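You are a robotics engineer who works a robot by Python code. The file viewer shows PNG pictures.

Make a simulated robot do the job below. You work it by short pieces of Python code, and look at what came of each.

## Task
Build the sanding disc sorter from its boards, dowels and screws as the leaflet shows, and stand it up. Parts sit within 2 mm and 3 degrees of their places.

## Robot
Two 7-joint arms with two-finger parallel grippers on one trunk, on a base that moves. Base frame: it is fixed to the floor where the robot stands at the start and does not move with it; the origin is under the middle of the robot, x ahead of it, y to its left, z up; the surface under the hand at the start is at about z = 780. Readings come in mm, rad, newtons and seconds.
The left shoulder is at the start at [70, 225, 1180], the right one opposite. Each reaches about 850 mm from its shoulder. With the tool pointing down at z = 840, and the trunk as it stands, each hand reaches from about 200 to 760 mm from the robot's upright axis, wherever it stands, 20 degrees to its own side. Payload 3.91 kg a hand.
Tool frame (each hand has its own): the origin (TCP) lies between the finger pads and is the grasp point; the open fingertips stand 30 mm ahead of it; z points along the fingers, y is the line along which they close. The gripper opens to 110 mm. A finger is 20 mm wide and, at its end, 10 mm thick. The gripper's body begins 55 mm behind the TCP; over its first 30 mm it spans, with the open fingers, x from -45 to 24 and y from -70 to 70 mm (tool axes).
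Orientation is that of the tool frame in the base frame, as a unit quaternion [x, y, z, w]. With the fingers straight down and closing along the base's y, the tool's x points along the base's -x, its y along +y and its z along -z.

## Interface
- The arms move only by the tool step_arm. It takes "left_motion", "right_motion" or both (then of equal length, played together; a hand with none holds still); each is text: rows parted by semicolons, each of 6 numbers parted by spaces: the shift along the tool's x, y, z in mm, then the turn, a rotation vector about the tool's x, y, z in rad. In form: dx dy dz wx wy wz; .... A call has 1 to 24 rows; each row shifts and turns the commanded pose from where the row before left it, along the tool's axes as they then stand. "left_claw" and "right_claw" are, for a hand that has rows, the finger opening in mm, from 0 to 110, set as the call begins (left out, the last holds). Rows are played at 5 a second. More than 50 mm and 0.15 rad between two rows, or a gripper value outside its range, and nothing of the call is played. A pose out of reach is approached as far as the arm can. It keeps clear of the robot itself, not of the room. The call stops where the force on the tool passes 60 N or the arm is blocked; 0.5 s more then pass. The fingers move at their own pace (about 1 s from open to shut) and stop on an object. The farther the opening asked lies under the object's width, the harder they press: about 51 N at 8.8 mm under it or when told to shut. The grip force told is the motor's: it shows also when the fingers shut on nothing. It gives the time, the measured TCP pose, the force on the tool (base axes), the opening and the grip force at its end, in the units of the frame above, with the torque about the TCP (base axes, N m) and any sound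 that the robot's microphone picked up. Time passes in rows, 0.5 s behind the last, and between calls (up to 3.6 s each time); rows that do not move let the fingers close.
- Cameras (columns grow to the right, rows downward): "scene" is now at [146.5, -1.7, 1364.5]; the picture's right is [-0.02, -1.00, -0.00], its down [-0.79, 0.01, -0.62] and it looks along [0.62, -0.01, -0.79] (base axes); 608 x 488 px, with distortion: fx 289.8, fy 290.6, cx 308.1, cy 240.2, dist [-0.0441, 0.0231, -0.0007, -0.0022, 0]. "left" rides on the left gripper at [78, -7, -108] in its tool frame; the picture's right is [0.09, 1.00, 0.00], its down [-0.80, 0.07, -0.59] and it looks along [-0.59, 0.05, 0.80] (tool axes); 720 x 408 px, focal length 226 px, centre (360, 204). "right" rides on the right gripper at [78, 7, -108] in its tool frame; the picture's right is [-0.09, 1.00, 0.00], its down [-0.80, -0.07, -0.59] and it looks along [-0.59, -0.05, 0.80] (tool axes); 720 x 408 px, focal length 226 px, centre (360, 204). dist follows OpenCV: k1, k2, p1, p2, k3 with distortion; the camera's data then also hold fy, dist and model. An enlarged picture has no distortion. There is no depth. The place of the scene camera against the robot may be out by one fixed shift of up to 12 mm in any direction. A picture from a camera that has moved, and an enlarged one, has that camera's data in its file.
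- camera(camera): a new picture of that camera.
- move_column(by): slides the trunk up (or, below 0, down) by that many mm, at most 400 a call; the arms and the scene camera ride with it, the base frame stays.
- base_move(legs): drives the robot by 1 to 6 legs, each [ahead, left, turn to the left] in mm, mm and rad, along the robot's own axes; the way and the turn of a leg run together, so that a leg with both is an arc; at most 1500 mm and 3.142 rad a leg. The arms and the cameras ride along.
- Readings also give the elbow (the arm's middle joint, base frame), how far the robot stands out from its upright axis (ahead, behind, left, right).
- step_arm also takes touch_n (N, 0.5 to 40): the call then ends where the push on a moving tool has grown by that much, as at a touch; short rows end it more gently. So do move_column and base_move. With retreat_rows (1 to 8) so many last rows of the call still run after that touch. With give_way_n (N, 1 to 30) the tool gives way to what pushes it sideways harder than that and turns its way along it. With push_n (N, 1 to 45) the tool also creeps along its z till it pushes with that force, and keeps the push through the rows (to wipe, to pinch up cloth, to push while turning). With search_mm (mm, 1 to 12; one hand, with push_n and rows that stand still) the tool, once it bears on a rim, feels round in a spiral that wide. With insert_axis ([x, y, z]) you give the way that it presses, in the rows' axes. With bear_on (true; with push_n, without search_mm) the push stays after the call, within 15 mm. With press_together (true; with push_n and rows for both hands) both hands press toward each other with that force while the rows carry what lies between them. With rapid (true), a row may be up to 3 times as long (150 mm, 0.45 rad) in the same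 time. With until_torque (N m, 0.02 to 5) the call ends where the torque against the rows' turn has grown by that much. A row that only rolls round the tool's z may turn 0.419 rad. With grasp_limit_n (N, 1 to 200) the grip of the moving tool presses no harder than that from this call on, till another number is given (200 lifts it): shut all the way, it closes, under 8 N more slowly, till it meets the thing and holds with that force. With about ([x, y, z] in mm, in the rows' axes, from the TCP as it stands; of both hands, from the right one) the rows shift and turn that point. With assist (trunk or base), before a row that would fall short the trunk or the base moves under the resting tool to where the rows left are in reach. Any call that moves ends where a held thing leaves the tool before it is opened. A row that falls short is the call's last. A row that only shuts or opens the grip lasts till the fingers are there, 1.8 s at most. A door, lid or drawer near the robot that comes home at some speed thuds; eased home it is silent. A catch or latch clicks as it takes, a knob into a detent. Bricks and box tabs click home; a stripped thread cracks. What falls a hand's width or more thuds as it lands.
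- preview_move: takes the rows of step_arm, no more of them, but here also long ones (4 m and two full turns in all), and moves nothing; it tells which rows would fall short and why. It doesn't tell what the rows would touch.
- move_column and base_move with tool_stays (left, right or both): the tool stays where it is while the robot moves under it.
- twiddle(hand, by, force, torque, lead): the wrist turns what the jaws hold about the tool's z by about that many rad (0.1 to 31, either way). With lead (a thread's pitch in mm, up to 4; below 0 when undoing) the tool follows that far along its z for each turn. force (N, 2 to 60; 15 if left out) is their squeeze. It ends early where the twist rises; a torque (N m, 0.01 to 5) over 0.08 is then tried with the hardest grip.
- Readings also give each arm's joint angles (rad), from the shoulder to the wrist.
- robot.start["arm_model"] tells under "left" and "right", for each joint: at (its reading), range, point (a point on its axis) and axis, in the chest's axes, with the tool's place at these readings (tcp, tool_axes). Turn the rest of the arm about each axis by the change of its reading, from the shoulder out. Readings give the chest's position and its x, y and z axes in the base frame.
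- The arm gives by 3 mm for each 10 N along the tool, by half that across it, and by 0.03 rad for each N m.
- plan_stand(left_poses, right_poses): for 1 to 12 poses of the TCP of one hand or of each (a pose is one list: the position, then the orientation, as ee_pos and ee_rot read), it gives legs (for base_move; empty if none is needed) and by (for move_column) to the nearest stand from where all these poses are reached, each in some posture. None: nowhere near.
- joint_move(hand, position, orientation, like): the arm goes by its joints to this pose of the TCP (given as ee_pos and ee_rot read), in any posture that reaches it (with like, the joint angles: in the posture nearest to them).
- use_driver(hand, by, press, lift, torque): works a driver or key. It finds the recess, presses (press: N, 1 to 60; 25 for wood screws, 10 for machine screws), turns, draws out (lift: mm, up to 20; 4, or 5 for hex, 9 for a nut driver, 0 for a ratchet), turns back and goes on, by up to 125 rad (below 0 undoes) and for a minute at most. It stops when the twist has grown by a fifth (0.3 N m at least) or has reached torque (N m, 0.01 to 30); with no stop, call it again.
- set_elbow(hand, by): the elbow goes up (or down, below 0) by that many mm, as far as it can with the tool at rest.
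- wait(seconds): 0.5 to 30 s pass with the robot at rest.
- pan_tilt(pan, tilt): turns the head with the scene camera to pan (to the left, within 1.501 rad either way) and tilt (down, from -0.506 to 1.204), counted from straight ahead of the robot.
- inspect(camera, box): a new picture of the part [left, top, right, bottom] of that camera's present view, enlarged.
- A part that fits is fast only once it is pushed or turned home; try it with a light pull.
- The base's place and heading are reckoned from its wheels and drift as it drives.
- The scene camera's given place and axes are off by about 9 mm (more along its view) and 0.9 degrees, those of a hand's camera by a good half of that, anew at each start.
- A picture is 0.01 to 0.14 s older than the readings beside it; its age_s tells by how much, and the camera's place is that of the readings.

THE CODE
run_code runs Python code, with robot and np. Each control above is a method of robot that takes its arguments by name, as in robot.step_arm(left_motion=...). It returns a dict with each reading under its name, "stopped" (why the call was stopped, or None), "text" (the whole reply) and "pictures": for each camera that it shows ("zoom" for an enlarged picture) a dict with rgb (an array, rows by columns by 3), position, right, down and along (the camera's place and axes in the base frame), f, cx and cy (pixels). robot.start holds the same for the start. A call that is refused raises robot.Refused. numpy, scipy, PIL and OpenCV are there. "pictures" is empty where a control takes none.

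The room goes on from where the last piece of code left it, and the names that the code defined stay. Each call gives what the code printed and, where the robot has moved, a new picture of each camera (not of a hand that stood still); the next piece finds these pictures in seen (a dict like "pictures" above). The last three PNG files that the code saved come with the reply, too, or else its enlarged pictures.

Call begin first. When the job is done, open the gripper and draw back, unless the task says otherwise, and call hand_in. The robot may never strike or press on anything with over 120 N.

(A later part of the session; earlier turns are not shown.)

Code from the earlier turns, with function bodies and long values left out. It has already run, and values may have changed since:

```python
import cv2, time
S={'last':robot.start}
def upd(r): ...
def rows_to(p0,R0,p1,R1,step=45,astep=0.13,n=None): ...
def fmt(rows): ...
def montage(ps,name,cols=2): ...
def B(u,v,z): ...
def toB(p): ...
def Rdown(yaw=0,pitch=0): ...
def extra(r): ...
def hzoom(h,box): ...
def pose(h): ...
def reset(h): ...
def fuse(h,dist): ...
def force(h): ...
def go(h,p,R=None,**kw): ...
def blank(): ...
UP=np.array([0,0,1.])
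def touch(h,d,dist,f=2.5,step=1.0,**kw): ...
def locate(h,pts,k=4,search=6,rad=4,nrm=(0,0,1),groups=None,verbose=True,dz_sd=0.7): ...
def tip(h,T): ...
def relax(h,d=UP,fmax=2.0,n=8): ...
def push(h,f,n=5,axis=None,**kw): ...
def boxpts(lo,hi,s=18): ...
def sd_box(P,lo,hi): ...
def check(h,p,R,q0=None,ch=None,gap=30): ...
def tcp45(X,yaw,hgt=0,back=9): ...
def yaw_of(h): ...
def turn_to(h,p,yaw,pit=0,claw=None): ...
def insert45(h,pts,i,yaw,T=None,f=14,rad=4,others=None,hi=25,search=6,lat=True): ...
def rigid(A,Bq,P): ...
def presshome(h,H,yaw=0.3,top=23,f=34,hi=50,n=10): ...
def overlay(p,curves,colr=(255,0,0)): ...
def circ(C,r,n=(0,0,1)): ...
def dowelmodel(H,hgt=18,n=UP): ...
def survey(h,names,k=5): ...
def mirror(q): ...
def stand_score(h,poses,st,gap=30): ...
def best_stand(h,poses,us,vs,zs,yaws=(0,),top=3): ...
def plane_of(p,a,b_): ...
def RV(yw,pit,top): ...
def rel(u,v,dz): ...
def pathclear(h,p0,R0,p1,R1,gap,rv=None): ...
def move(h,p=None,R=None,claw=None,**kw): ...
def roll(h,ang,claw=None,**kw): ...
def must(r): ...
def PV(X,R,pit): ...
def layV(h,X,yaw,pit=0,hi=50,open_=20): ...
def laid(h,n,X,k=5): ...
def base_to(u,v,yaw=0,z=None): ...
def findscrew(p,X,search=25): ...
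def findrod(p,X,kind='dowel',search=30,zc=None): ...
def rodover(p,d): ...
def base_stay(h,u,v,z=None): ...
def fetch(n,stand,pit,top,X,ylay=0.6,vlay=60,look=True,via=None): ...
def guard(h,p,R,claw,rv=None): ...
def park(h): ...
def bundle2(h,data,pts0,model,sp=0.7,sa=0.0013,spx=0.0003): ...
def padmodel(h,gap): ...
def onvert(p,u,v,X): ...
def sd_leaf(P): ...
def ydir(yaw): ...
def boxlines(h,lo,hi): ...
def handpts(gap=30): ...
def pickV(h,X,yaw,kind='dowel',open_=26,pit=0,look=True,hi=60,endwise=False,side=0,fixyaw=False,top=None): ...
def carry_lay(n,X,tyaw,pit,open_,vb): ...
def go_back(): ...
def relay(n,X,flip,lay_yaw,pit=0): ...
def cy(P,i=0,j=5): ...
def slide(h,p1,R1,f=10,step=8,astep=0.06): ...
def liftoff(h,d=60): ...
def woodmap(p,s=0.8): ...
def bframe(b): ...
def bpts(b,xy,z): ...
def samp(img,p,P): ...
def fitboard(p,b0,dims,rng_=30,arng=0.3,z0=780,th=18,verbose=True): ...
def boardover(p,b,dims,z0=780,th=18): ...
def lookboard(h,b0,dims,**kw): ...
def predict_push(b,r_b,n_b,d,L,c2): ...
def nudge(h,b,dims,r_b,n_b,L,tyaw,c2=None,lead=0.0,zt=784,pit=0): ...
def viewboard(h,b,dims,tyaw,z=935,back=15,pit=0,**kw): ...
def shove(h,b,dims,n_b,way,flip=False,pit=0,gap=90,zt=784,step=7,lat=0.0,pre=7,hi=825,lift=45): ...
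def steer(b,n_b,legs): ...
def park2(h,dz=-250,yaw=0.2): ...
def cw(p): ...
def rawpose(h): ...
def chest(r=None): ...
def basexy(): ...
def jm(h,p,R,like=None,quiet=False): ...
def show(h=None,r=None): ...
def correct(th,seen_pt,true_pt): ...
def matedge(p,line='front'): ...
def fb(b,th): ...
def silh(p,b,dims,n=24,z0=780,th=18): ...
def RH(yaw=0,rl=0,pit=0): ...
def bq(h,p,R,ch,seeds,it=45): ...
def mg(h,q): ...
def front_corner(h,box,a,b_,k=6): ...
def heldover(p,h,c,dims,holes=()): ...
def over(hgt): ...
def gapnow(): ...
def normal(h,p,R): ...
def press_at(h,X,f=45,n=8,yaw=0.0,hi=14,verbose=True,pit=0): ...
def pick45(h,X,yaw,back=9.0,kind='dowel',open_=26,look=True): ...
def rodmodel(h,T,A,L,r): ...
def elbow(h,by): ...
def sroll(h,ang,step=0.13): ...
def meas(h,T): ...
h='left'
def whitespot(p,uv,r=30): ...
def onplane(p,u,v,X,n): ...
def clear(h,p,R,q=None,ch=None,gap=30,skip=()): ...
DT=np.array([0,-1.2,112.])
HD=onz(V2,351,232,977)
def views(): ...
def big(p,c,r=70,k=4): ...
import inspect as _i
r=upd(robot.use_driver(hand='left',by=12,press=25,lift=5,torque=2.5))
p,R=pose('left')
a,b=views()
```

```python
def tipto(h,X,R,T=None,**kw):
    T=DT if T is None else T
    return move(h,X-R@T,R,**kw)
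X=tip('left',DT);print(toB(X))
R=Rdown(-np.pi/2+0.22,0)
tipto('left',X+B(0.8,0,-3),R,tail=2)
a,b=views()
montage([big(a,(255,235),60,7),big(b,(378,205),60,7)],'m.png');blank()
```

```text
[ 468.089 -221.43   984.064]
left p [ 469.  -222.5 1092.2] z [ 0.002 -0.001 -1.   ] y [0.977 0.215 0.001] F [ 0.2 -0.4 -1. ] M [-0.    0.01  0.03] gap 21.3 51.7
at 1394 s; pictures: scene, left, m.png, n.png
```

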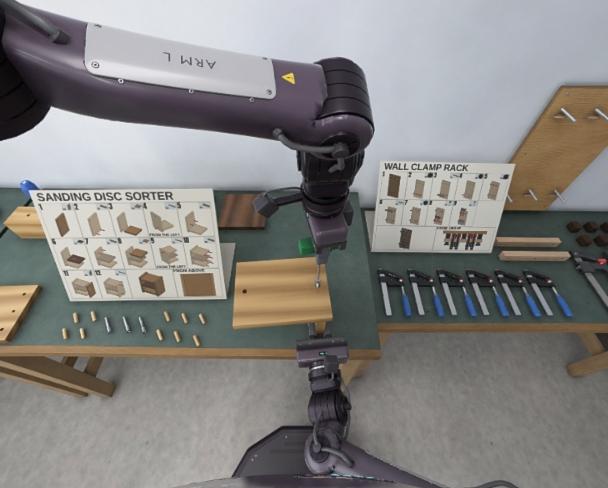

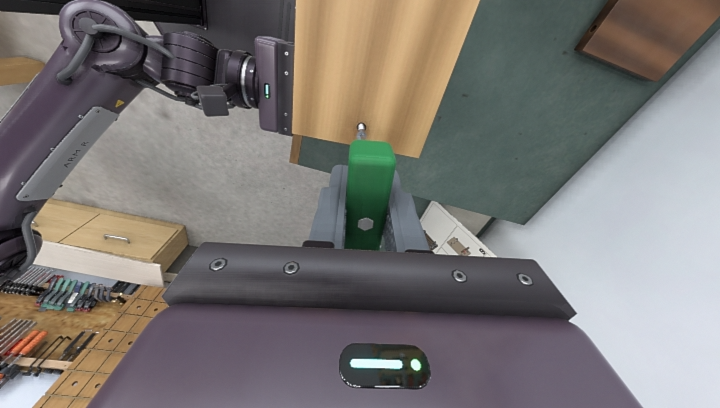

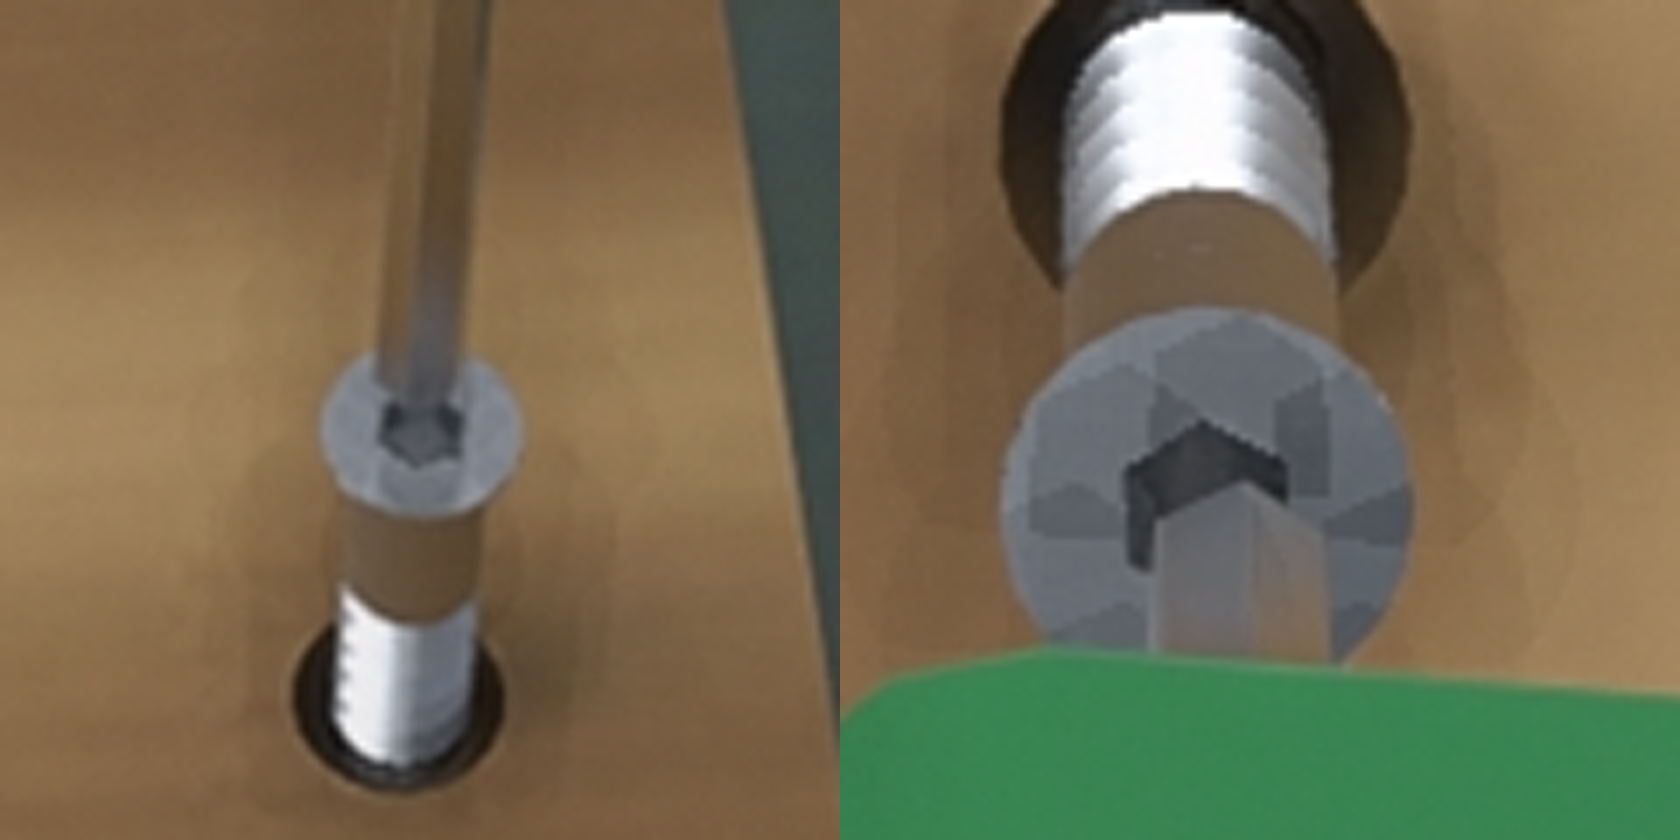

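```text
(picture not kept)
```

```python
p,R=pose('left')
move('left',p-R[:,1]*0.85,R,tail=2,contact=True)
a,b=views();ims=[big(a,(255,235),60,5),big(b,(378,205),60,5)]
r=touch('left',-UP,10,f=2.5,step=0.5);print(r['stopped']);show('left');print(toB(tip('left',DT)))
a,b=views();ims+=[big(a,(255,235),60,5),big(b,(378,205),60,5)]
montage(ims,'m.png');blank()
```

```text
left p [ 469.7 -221.9 1092.8] z [ 0.002 -0.004 -1.   ] y [0.977 0.213 0.001] F [ 0.2  0.4 -0.5] M [0.02 0.04 0.03] gap 21.3 51.2
stopped in row 15 (left hand): the force on the tool changed by as much as was asked; the commanded pose now lies on the row's line, as far along as the tool got
left p [ 469.1 -221.5 1086.6] z [-0.001 -0.002 -1.   ] y [ 0.976  0.22  -0.001] F [ 1.  -0.  -1.1] M [-0.01 -0.07  0.21] gap 21.3 51.0
[ 467.825 -222.101  974.599]
at 1399 s; pictures: scene, right, left, m.png, n.png
```

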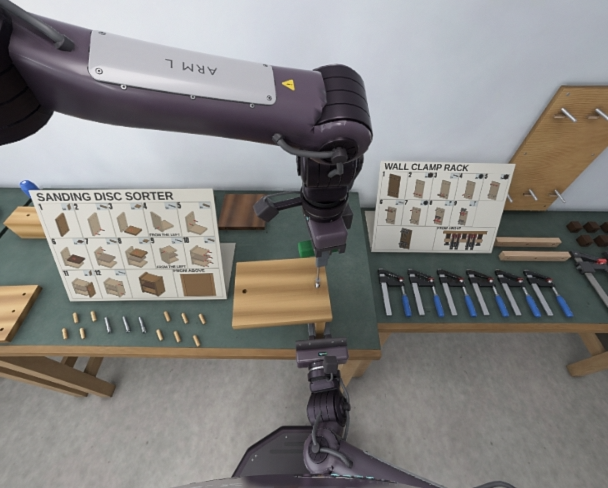

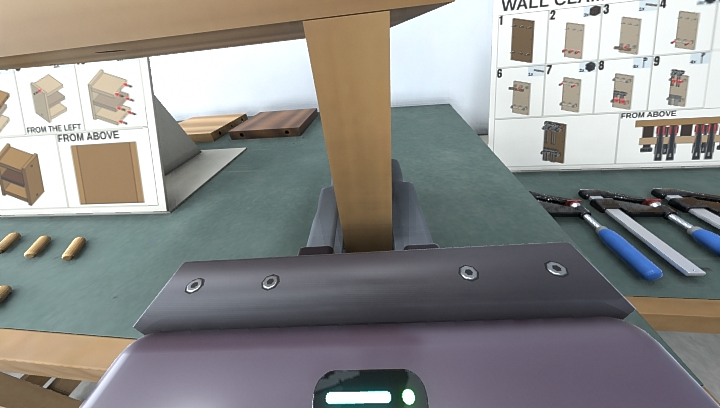

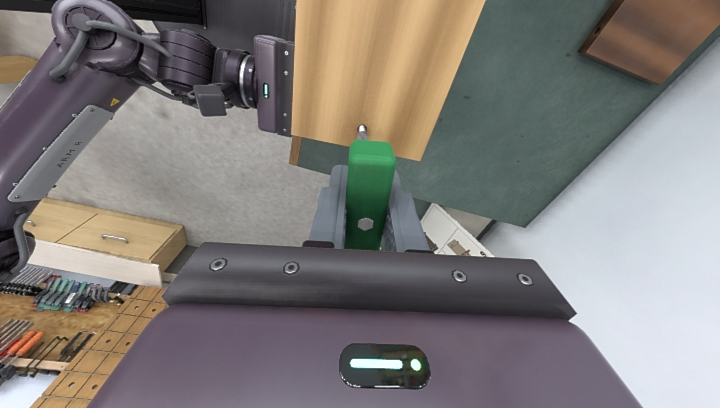

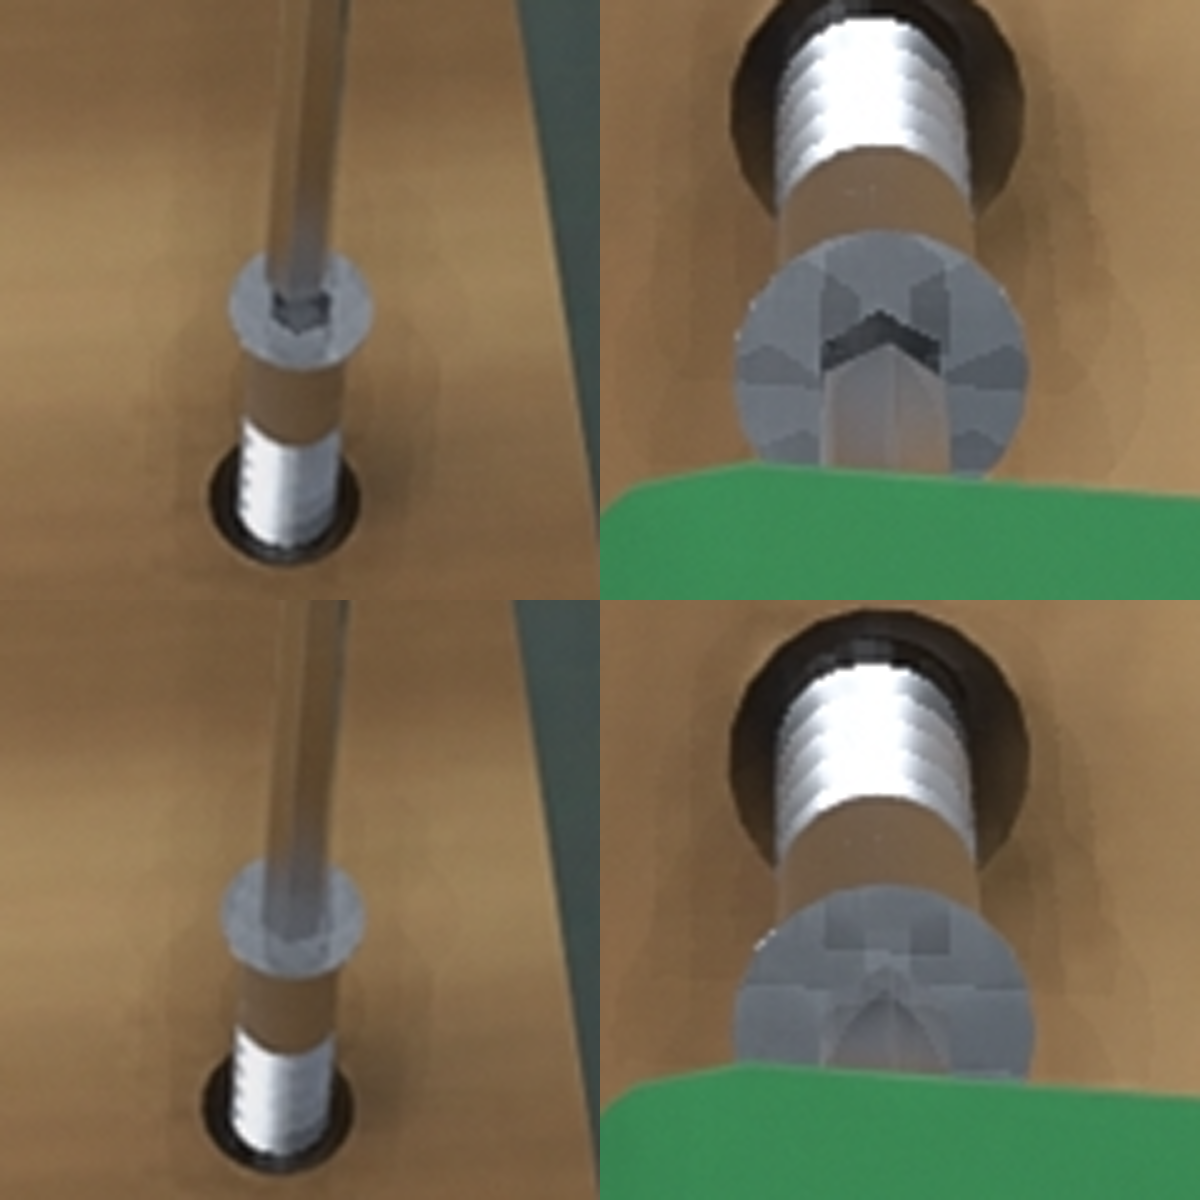

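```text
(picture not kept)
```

```python
am=robot.start['arm_model']['left']
print([j['range'] for j in (am['joints'] if isinstance(am,dict) and 'joints' in am else am) if isinstance(j,dict)] if not isinstance(am,dict) or 'joints' in am else am.keys())
print(S['last']['left_joint angles'])
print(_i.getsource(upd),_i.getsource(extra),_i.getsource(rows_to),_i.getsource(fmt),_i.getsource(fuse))
r=push('left',18,n=6);print(r['stopped']);show();print(toB(meas('left',DT)))
```

```text
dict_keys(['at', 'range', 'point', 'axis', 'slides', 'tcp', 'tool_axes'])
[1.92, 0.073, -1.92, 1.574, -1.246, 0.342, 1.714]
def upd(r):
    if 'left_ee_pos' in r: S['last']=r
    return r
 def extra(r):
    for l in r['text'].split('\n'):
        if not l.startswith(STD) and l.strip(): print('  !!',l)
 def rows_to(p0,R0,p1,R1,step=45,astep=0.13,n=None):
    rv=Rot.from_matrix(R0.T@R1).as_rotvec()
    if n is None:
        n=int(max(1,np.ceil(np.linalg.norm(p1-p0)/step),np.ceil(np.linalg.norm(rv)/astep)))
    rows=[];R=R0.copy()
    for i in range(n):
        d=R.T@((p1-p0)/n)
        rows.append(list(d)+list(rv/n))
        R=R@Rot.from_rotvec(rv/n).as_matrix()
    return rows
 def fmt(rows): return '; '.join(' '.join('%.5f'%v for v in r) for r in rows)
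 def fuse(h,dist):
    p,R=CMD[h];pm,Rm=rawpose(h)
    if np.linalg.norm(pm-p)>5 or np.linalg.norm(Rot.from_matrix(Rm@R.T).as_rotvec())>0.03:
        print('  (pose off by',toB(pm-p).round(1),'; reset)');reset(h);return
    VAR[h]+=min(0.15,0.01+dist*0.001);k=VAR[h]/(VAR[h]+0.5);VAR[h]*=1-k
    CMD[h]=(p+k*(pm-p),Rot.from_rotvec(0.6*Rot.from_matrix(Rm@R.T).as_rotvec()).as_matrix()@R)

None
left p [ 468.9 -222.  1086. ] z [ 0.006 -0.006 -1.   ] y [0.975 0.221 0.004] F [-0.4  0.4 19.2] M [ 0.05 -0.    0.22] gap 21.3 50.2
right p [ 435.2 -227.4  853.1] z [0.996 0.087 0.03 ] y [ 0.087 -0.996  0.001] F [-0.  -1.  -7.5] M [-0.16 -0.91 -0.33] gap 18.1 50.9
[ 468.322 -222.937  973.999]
at 1400 s; pictures: scene, right
```

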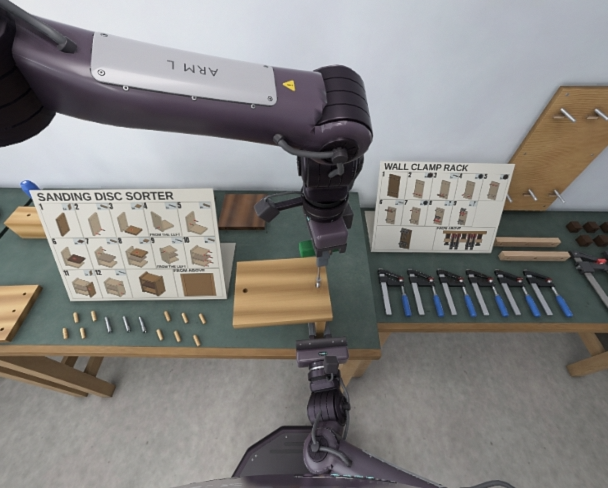

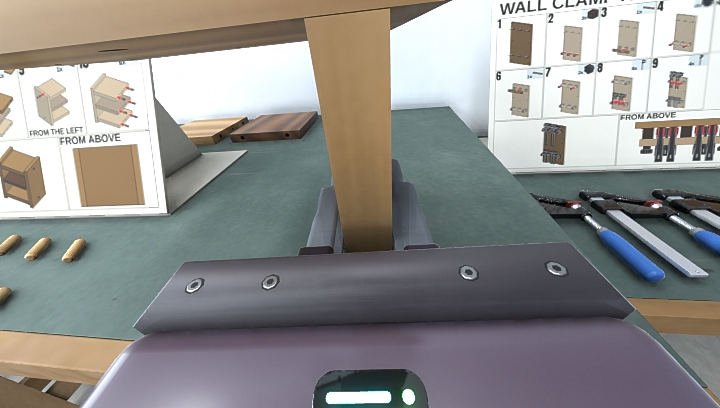

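```python
print(am['range'],am['axis'][-1],am['tool_axes'])
print(S['last']['left_joint angles'])
pv=robot.preview_move(left_motion=fmt([[0,0,0,0,0,0.3]]*3));print(pv['text'][:600])
pv=robot.preview_move(left_motion=fmt([[0,0,0,0,0,0.3]]*8));print(pv['text'][:600])
pv=robot.preview_move(left_motion=fmt([[0,0,0,0,0,-0.3]]*16));print(pv['text'][:600])
```

```text
[[-1.15192, 2.96706], [-0.40143, 2.56563], [-2.56563, 2.56563], [0.03491, 2.51327], [-1.46608, 1.46608], [-2.00713, 2.00713], [-3.00197, 3.00197]] [-0.0079, 0.0002, 1.0] [[-1.0, 0.0002, -0.0079], [0.0002, 1.0, -0.0002], [0.0079, -0.0002, -1.0]]
[1.915, 0.072, -1.918, 1.569, -1.244, 0.337, 1.712]
every row is in reach
every row is in reach
left hand would fall short: row 5, 6, 7, 8, 9, 10, 11, 12, 13, 14, 15, 16 (row 5: joint 5, 7 at its end (1 is at the shoulder); short by 1.0 mm and 0.105 rad; another posture of the arm reaches the last pose; with assist the robot looks for a place from which the rows are in reach)
at 1401 s; pictures: scene
```

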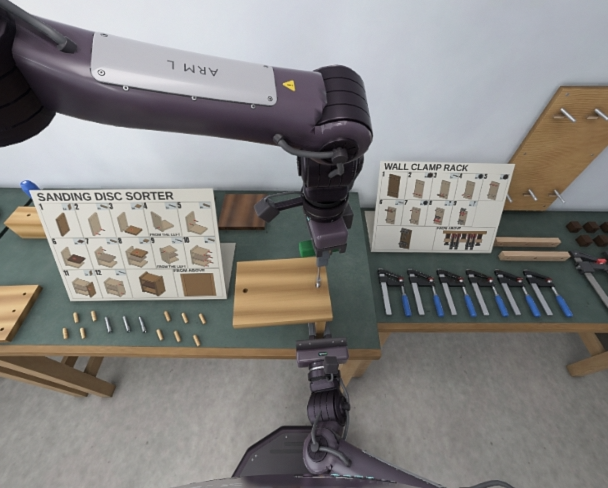

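```python
def stroke(h,ang,f=22,da=0.14,T=None,**kw):
    T=DT if T is None else T
    n=int(np.ceil(abs(ang)/da));rows=[[0,0,0,0,0,ang/n]]*n
    for i in range(0,n,24):
        r=upd(robot.step_arm(**{h+'_motion':fmt(rows[i:i+24])},push_n=f,about=[float(x) for x in T],**kw));extra(r)
        if r['stopped']: break
    reset(h);return r
r=stroke('left',2.094);print(r['stopped']);show();print(toB(meas('left',DT)),S['last']['left_joint angles'])
a,b=views()
montage([big(a,(255,235),60,5),big(b,(378,205),60,5)],'m.png');blank()
```

```text
None
left p [ 469.6 -224.1 1084.6] z [ 0.008 -0.004 -1.   ] y [-0.29  -0.957  0.002] F [ 0.7  0.3 23.7] M [0.09 0.02 0.26] gap 21.3 50.8
right p [ 435.7 -227.3  853.9] z [0.995 0.085 0.042] y [ 0.085 -0.996 -0.001] F [ 3.1 -2.4 -5.5] M [-0.3   0.76  0.19] gap 18.1 50.8
[ 470.821 -223.433  972.602] [2.128, -0.023, -2.171, 1.632, -0.923, 0.508, -0.213]
at 1404 s; pictures: scene, left, m.png, n.png
```

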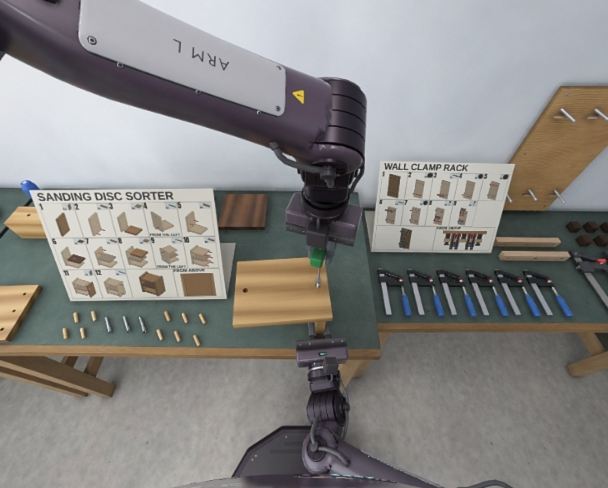

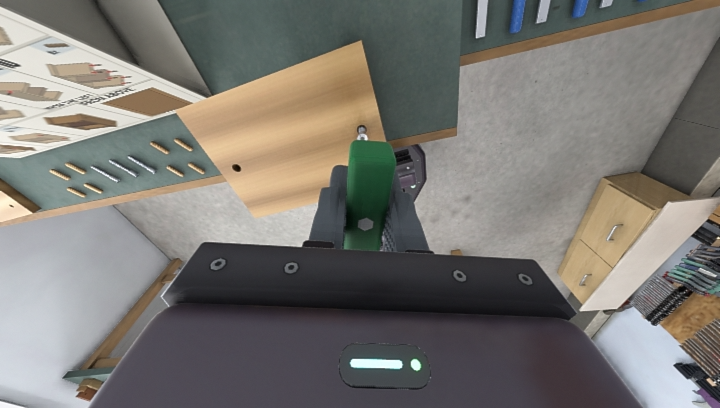

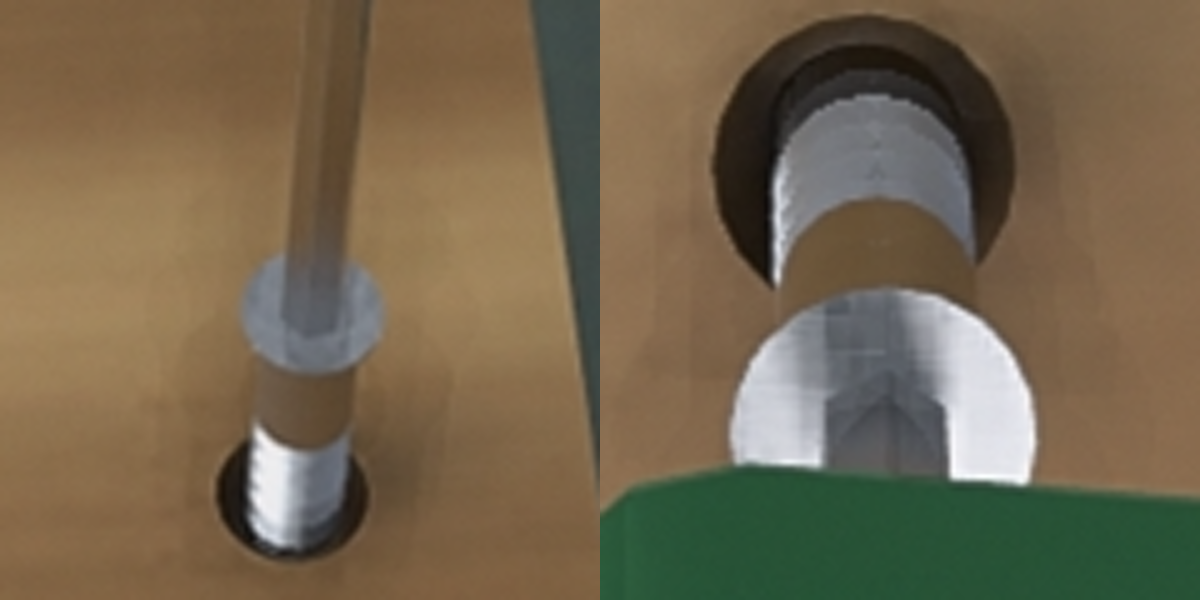

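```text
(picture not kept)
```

```python
r=stroke('left',2.094);print(r['stopped']);show();print(toB(meas('left',DT)),S['last']['left_joint angles'])
a,b=views()
montage([big(a,(255,235),60,5),big(b,(378,205),60,5)],'m.png');blank()
```

```text
None
left p [ 467.2 -223.5 1084. ] z [ 0.01  -0.011 -1.   ] y [-0.685  0.729 -0.015] F [-0.7 -1.5 21.1] M [-0.11  0.06  0.24] gap 21.3 50.9
right p [ 435.7 -227.   854.2] z [0.995 0.085 0.041] y [ 0.085 -0.996  0.005] F [  1.9  -0.4 -10.2] M [-0.29 -0.74 -0.45] gap 18.1 50.8
[ 469.163 -225.519  972.029] [2.367, -0.202, -2.466, 1.703, -0.415, 0.642, -2.026]
at 1407 s; pictures: scene, right, left, m.png, n.png
```

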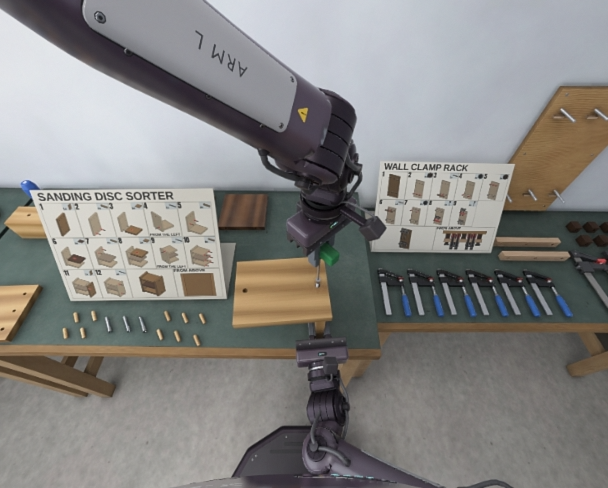

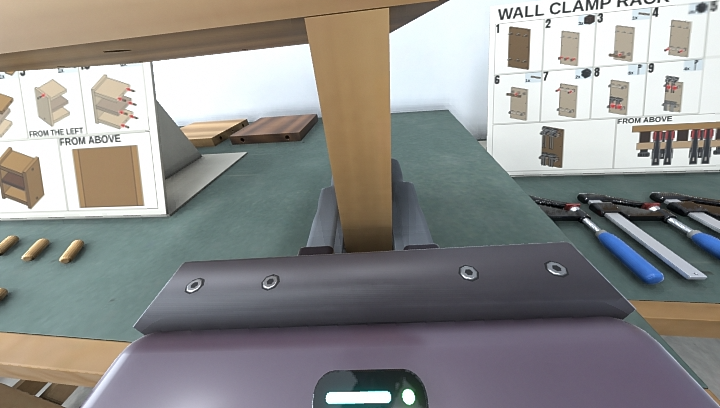

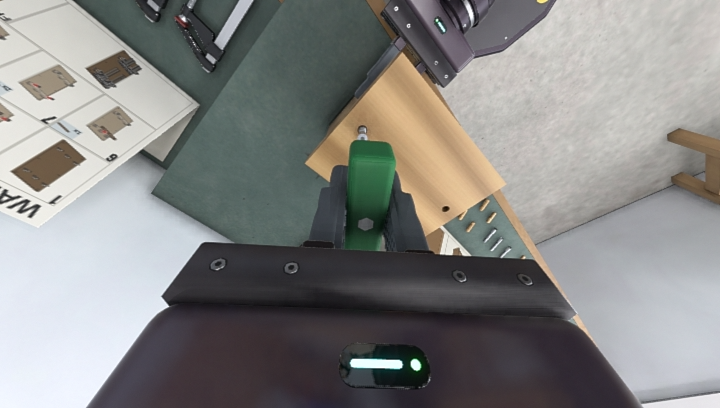

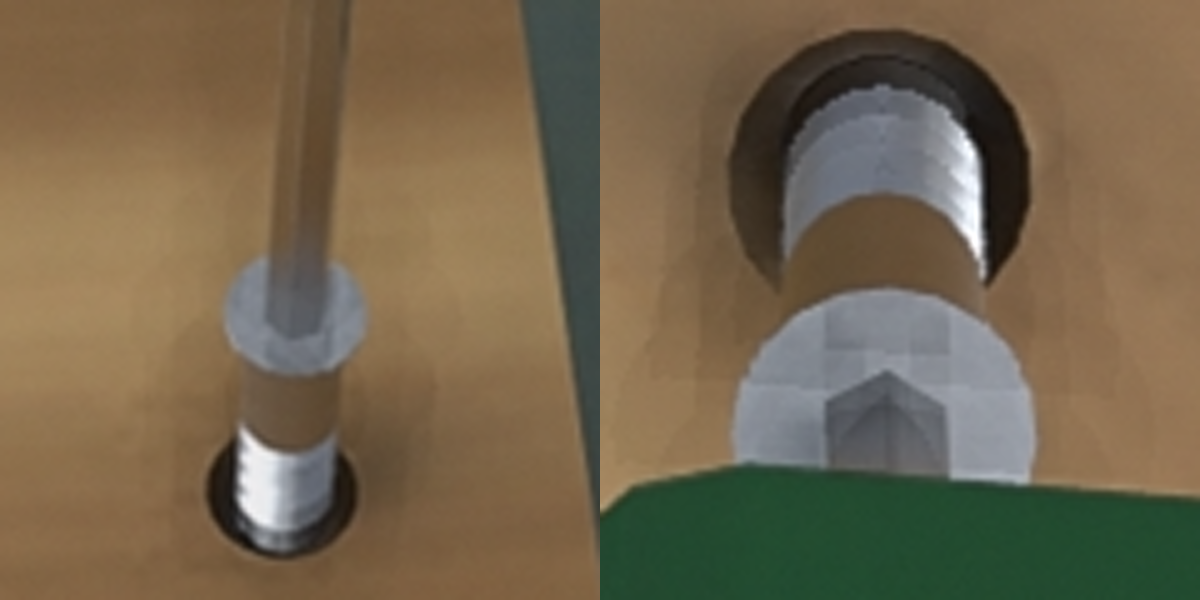

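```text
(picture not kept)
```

```python
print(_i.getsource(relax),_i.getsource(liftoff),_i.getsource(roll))
def rows_about(h,rows,T=None,**kw):
    T=DT if T is None else T
    for i in range(0,len(rows),24):
        r=upd(robot.step_arm(**{h+'_motion':fmt(rows[i:i+24])},about=[float(x) for x in T],**kw));extra(r)
        if r['stopped']: break
    reset(h);return r
r=rows_about('left',[[0,0,0,0,0,0]]*2);show('left')
r=rows_about('left',[[0,0,-1,0,0,-0.01]]*2+[[0,0,0,0,0,0]]);show('left')
r=rows_about('left',[[0,0,-2,0,0,0]]*3+[[0,0,0,0,0,0]]);show();print(toB(meas('left',DT)))
```

```text
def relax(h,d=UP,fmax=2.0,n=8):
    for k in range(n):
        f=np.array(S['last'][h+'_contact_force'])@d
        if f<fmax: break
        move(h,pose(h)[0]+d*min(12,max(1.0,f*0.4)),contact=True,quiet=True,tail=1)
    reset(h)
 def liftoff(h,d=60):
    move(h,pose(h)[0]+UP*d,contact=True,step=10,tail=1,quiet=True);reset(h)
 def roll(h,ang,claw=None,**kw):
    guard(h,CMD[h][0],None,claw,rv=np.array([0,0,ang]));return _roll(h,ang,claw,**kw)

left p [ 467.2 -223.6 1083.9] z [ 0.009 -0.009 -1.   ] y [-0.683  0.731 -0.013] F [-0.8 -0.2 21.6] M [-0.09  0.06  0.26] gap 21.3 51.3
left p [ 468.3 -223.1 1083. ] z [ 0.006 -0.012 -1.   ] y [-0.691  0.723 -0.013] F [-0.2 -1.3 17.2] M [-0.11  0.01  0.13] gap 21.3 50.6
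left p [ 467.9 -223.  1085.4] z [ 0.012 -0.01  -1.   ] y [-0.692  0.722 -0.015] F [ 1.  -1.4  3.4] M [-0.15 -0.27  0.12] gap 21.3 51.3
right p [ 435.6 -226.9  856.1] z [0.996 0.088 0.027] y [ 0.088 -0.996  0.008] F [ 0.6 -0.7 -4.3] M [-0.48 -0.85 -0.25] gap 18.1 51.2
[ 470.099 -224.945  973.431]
at 1409 s; pictures: scene, right
```

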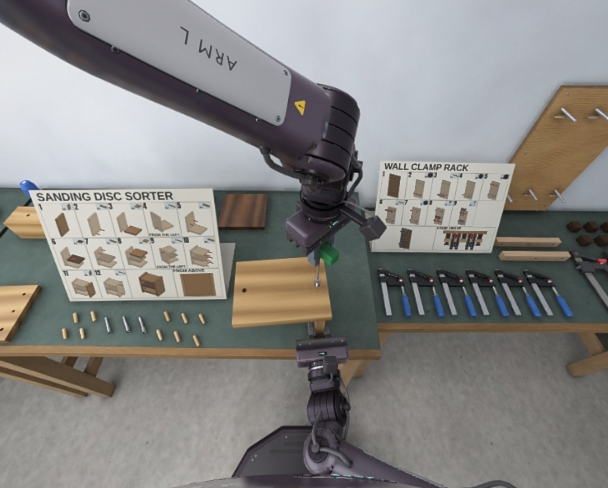

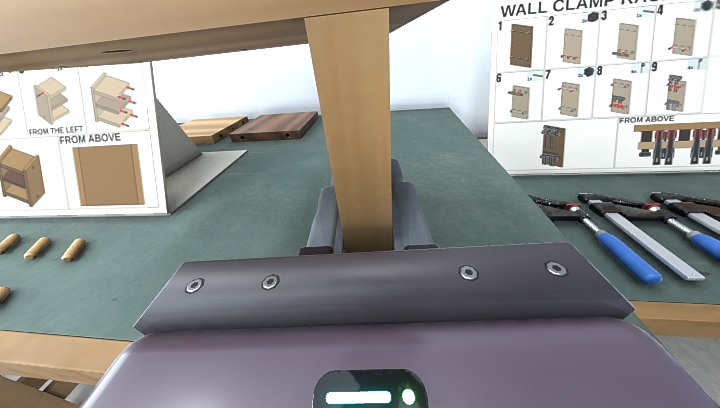

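```python
r=rows_about('left',[[0,0,-2,0,0,0]]*5+[[0,0,0,0,0,0]]);show();print(toB(meas('left',DT)))
h='right';reset(h);p,R=pose(h)
C=p+R@np.array([-75,0,110.]);print('far corner',toB(C))
ax=-R[:,1]
for k in range(5):
    # pitch up about the far corner
    rv=R.T@(np.cross(R[:,2],UP))*0.009
    r=rows_about('right',[[0,0,0,*rv],[0]*6,[0]*6],T=np.array([-75,0,110.]));show('right')
    if force('right')[2]>4: break
h='left'
```

```text
left p [ 465.5 -221.5 1091.5] z [-0.001 -0.003 -1.   ] y [-0.686  0.728 -0.001] F [ 0.1 -0.3 -1.1] M [ 0.03  0.02 -0.04] gap 21.3 50.6
right p [ 435.1 -227.3  856.6] z [0.995 0.094 0.023] y [ 0.094 -0.996  0.   ] F [-0.5 -0.6  0.3] M [-0.24 -0.61 -0.06] gap 18.1 51.4
[ 466.212 -222.643  979.502]
far corner [ 546.318 -216.833  784.113]
right p [ 435.1 -227.3  856.5] z [0.995 0.094 0.023] y [ 0.094 -0.996  0.   ] F [-0.9 -0.9  1.8] M [-0.29 -0.62 -0.08] gap 18.1 51.3
right p [ 433.4 -228.8  854.4] z [0.995 0.097 0.04 ] y [ 0.097 -0.995 -0.001] F [ 2.  -1.6  3.2] M [-0.27 -0.76 -0.19] gap 18.1 51.3
right p [ 433.1 -229.3  854.1] z [0.995 0.094 0.044] y [ 0.094 -0.996 -0.001] F [-1.4 -3.6  8.8] M [-0.53  0.77  0.23] gap 18.1 50.9
at 1414 s; pictures: scene, right, left
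```

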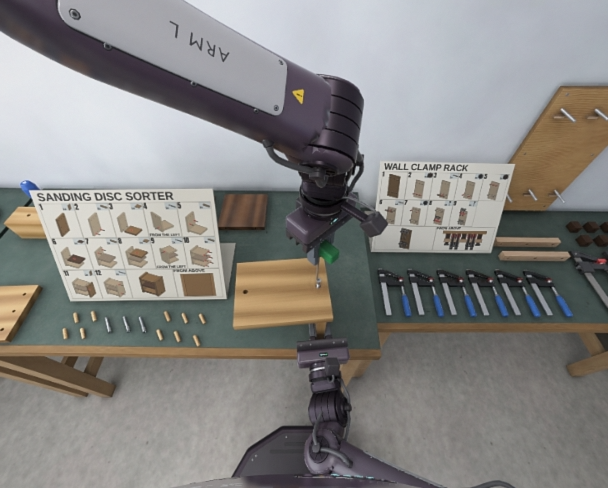

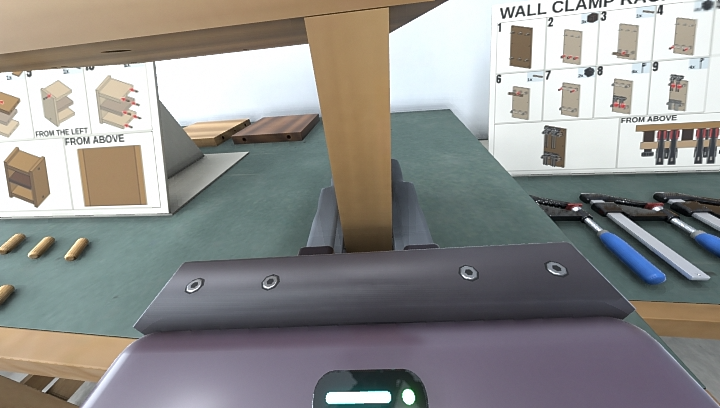

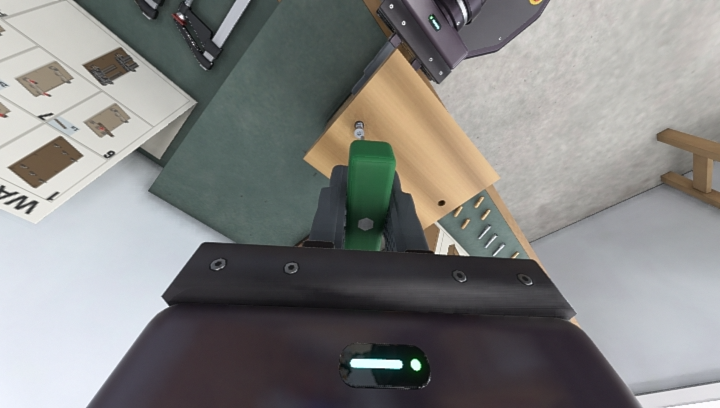

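```python
from scipy.ndimage import map_coordinates,gaussian_filter
from scipy.optimize import least_squares
ZB=[300,100,420,168]
def headfit(p,c0,r0=29.5,span=14):
    im=p['rgb'].astype(float);mx=im.max(2);sat=(im[...,0]-im[...,2])/(mx+1);green=(im[...,1]>im[...,0]*1.3)
    sat=gaussian_filter(sat,0.7);best=None
    th=np.radians(np.arange(0,360,6))
    def score(c,r):
        xi,yi=c[0]+(r-2)*np.cos(th),c[1]+(r-2)*np.sin(th);xo,yo=c[0]+(r+2)*np.cos(th),c[1]+(r+2)*np.sin(th)
        ok=map_coordinates(green.astype(float),[yo+3,xo],order=1,mode='nearest')<0.1
        d=map_coordinates(sat,[yo,xo],order=1)-map_coordinates(sat,[yi,xi],order=1)
        return np.sum(np.clip(d[ok],-0.1,0.25))
    for dx in np.arange(-span,span+1,1.):
        for dy in np.arange(-span,span+1,1.):
            s=score((c0[0]+dx,c0[1]+dy),r0)
            if best is None or s>best[0]: best=(s,c0[0]+dx,c0[1]+dy)
    c=np.array(best[1:]);r=r0
    for it in range(2):
        pts=[];rr=np.arange(r-3.5,r+3.51,0.25)
        for t in th:
            x,y=c[0]+rr*np.cos(t),c[1]+rr*np.sin(t)
            if map_coordinates(green.astype(float),[y+3,x],order=1,mode='nearest').max()>0.1: continue
            s=map_coordinates(sat,[y,x],order=1);g=np.gradient(s);k=g.argmax()
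            if s[-1]-s[0]>0.12 and 0<k<len(rr)-1: pts.append((x[k],y[k]))
        pts=np.array(pts)
        if len(pts)<12: return None
        f=least_squares(lambda q:np.r_[np.hypot(pts[:,0]-q[0],(pts[:,1]-q[1])/0.96)-q[2],0.5*(q[2]-r0)],[c[0],c[1],r],loss='soft_l1',f_scale=0.4)
        c,r=f.x[:2],f.x[2]
    return c,r,len(pts),float(np.median(np.abs(f.fun)))
r=rows_about('left',[[0,0,0,0,0,-4.168/30]]*30+[[0]*6]);show('left');print(S['last']['left_joint angles'])
a,b=views();hf=headfit(b,(375,210),28.5,20);print(hf)
im=big(b,(378,205),60,7);cv2.circle(im,tuple(((hf[0]-[318,145]+0.5)*7).astype(int).tolist()),int(hf[1]*7),(255,0,0),1)
montage([big(a,(255,235),60,7),im],'m.png');blank()
```

```text
left p [ 468.7 -222.6 1092.1] z [-0.002 -0.003 -1.   ] y [ 0.977  0.215 -0.003] F [ 0.5  0.3 -0.1] M [ 0.01 -0.02 -0.01] gap 21.3 50.7
[1.925, 0.079, -1.909, 1.573, -1.255, 0.351, 1.705]
(array([365.98 , 216.333]), np.float64(29.40126573763253), 42, 0.12610995172075334)
at 1425 s; pictures: scene, right, left, m.png, n.png
```

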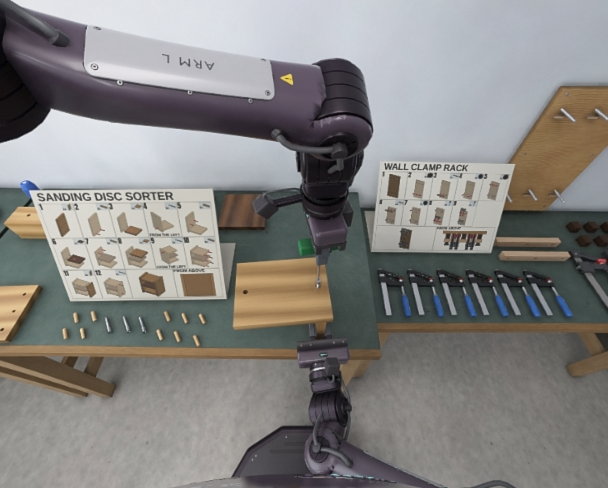

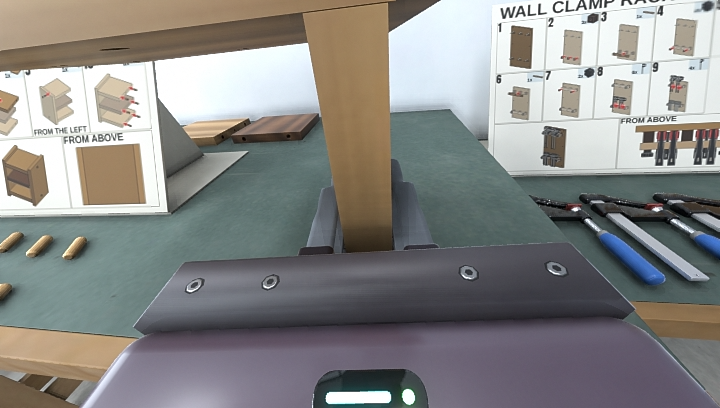

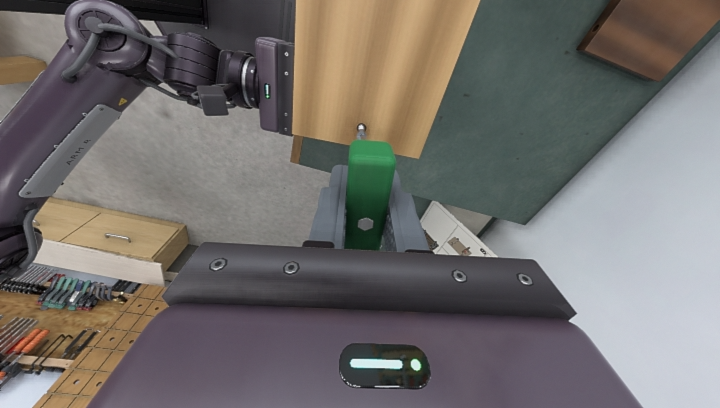

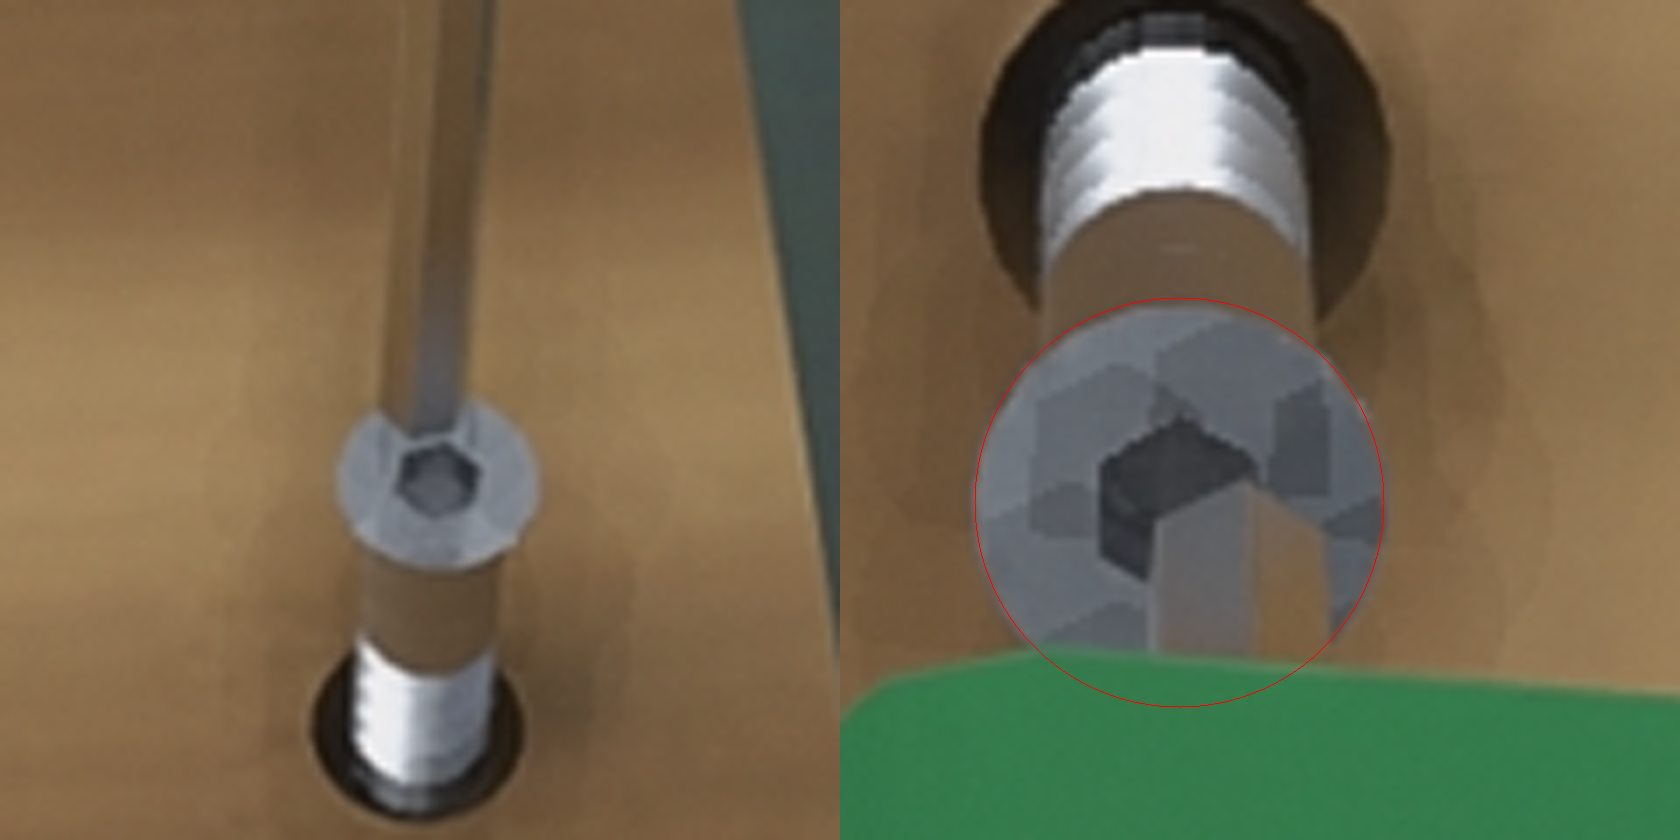

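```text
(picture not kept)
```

```python
def headoff(gap,span=20):
    "offset (tool x,y) of the screw head from the bit's axis; gap = height of tip over the head"
    b=hzoom('left',ZB);py=231-(gap+2.5)*2.1;hf=headfit(b,(375,py),29.5*218/(220+gap),span)
    if hf is None: return None,b
    c=hf[0];dy=(c[0]-375.0)/5.9;dx=-(c[1]-py)/5.7
    # picture axes are turned by 0.09 rad against the tool's
    return np.array([dx+0.09*dy,dy-0.07*dx]),b
def centre(gap,n=3,tol=0.3):
    for k in range(n):
        o,b=headoff(gap);print('  head off',None if o is None else o.round(2))
        if o is None or np.linalg.norm(o)<tol: break
        rows_about('left',[[o[0],o[1],0,0,0,0],[0]*6,[0]*6])
    return o
centre(5)
r=upd(robot.use_driver(hand='left',by=12,press=25,lift=5,torque=2.5));extra(r)
reset('left');reset('right');show();print(toB(meas('left',DT)))
a,b=views()
```

```text
head off [-0.3 -1.3]
  head off [ 0.53 -0.44]
  head off [-0.38  0.31]
  !! turned: 2.234
  !! stopped: the bit has left its recess
left p [ 468.9 -230.2 1084.4] z [ 0.002  0.034 -0.999] y [-0.435 -0.9   -0.032] F [-1.7  0.6  2. ] M [-0.02  0.17 -0.01] gap 21.3 50.4
right p [ 433.6 -229.1  853. ] z [0.995 0.095 0.034] y [ 0.095 -0.995  0.004] F [ 2.5 -1.8 -0.7] M [-0.39 -0.35 -0.26] gap 18.1 51.2
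[ 469.677 -225.271  972.503]
at 1446 s; pictures: scene, left, 1752_zoom.png, 1756_zoom.png, 1757_zoom.png
```

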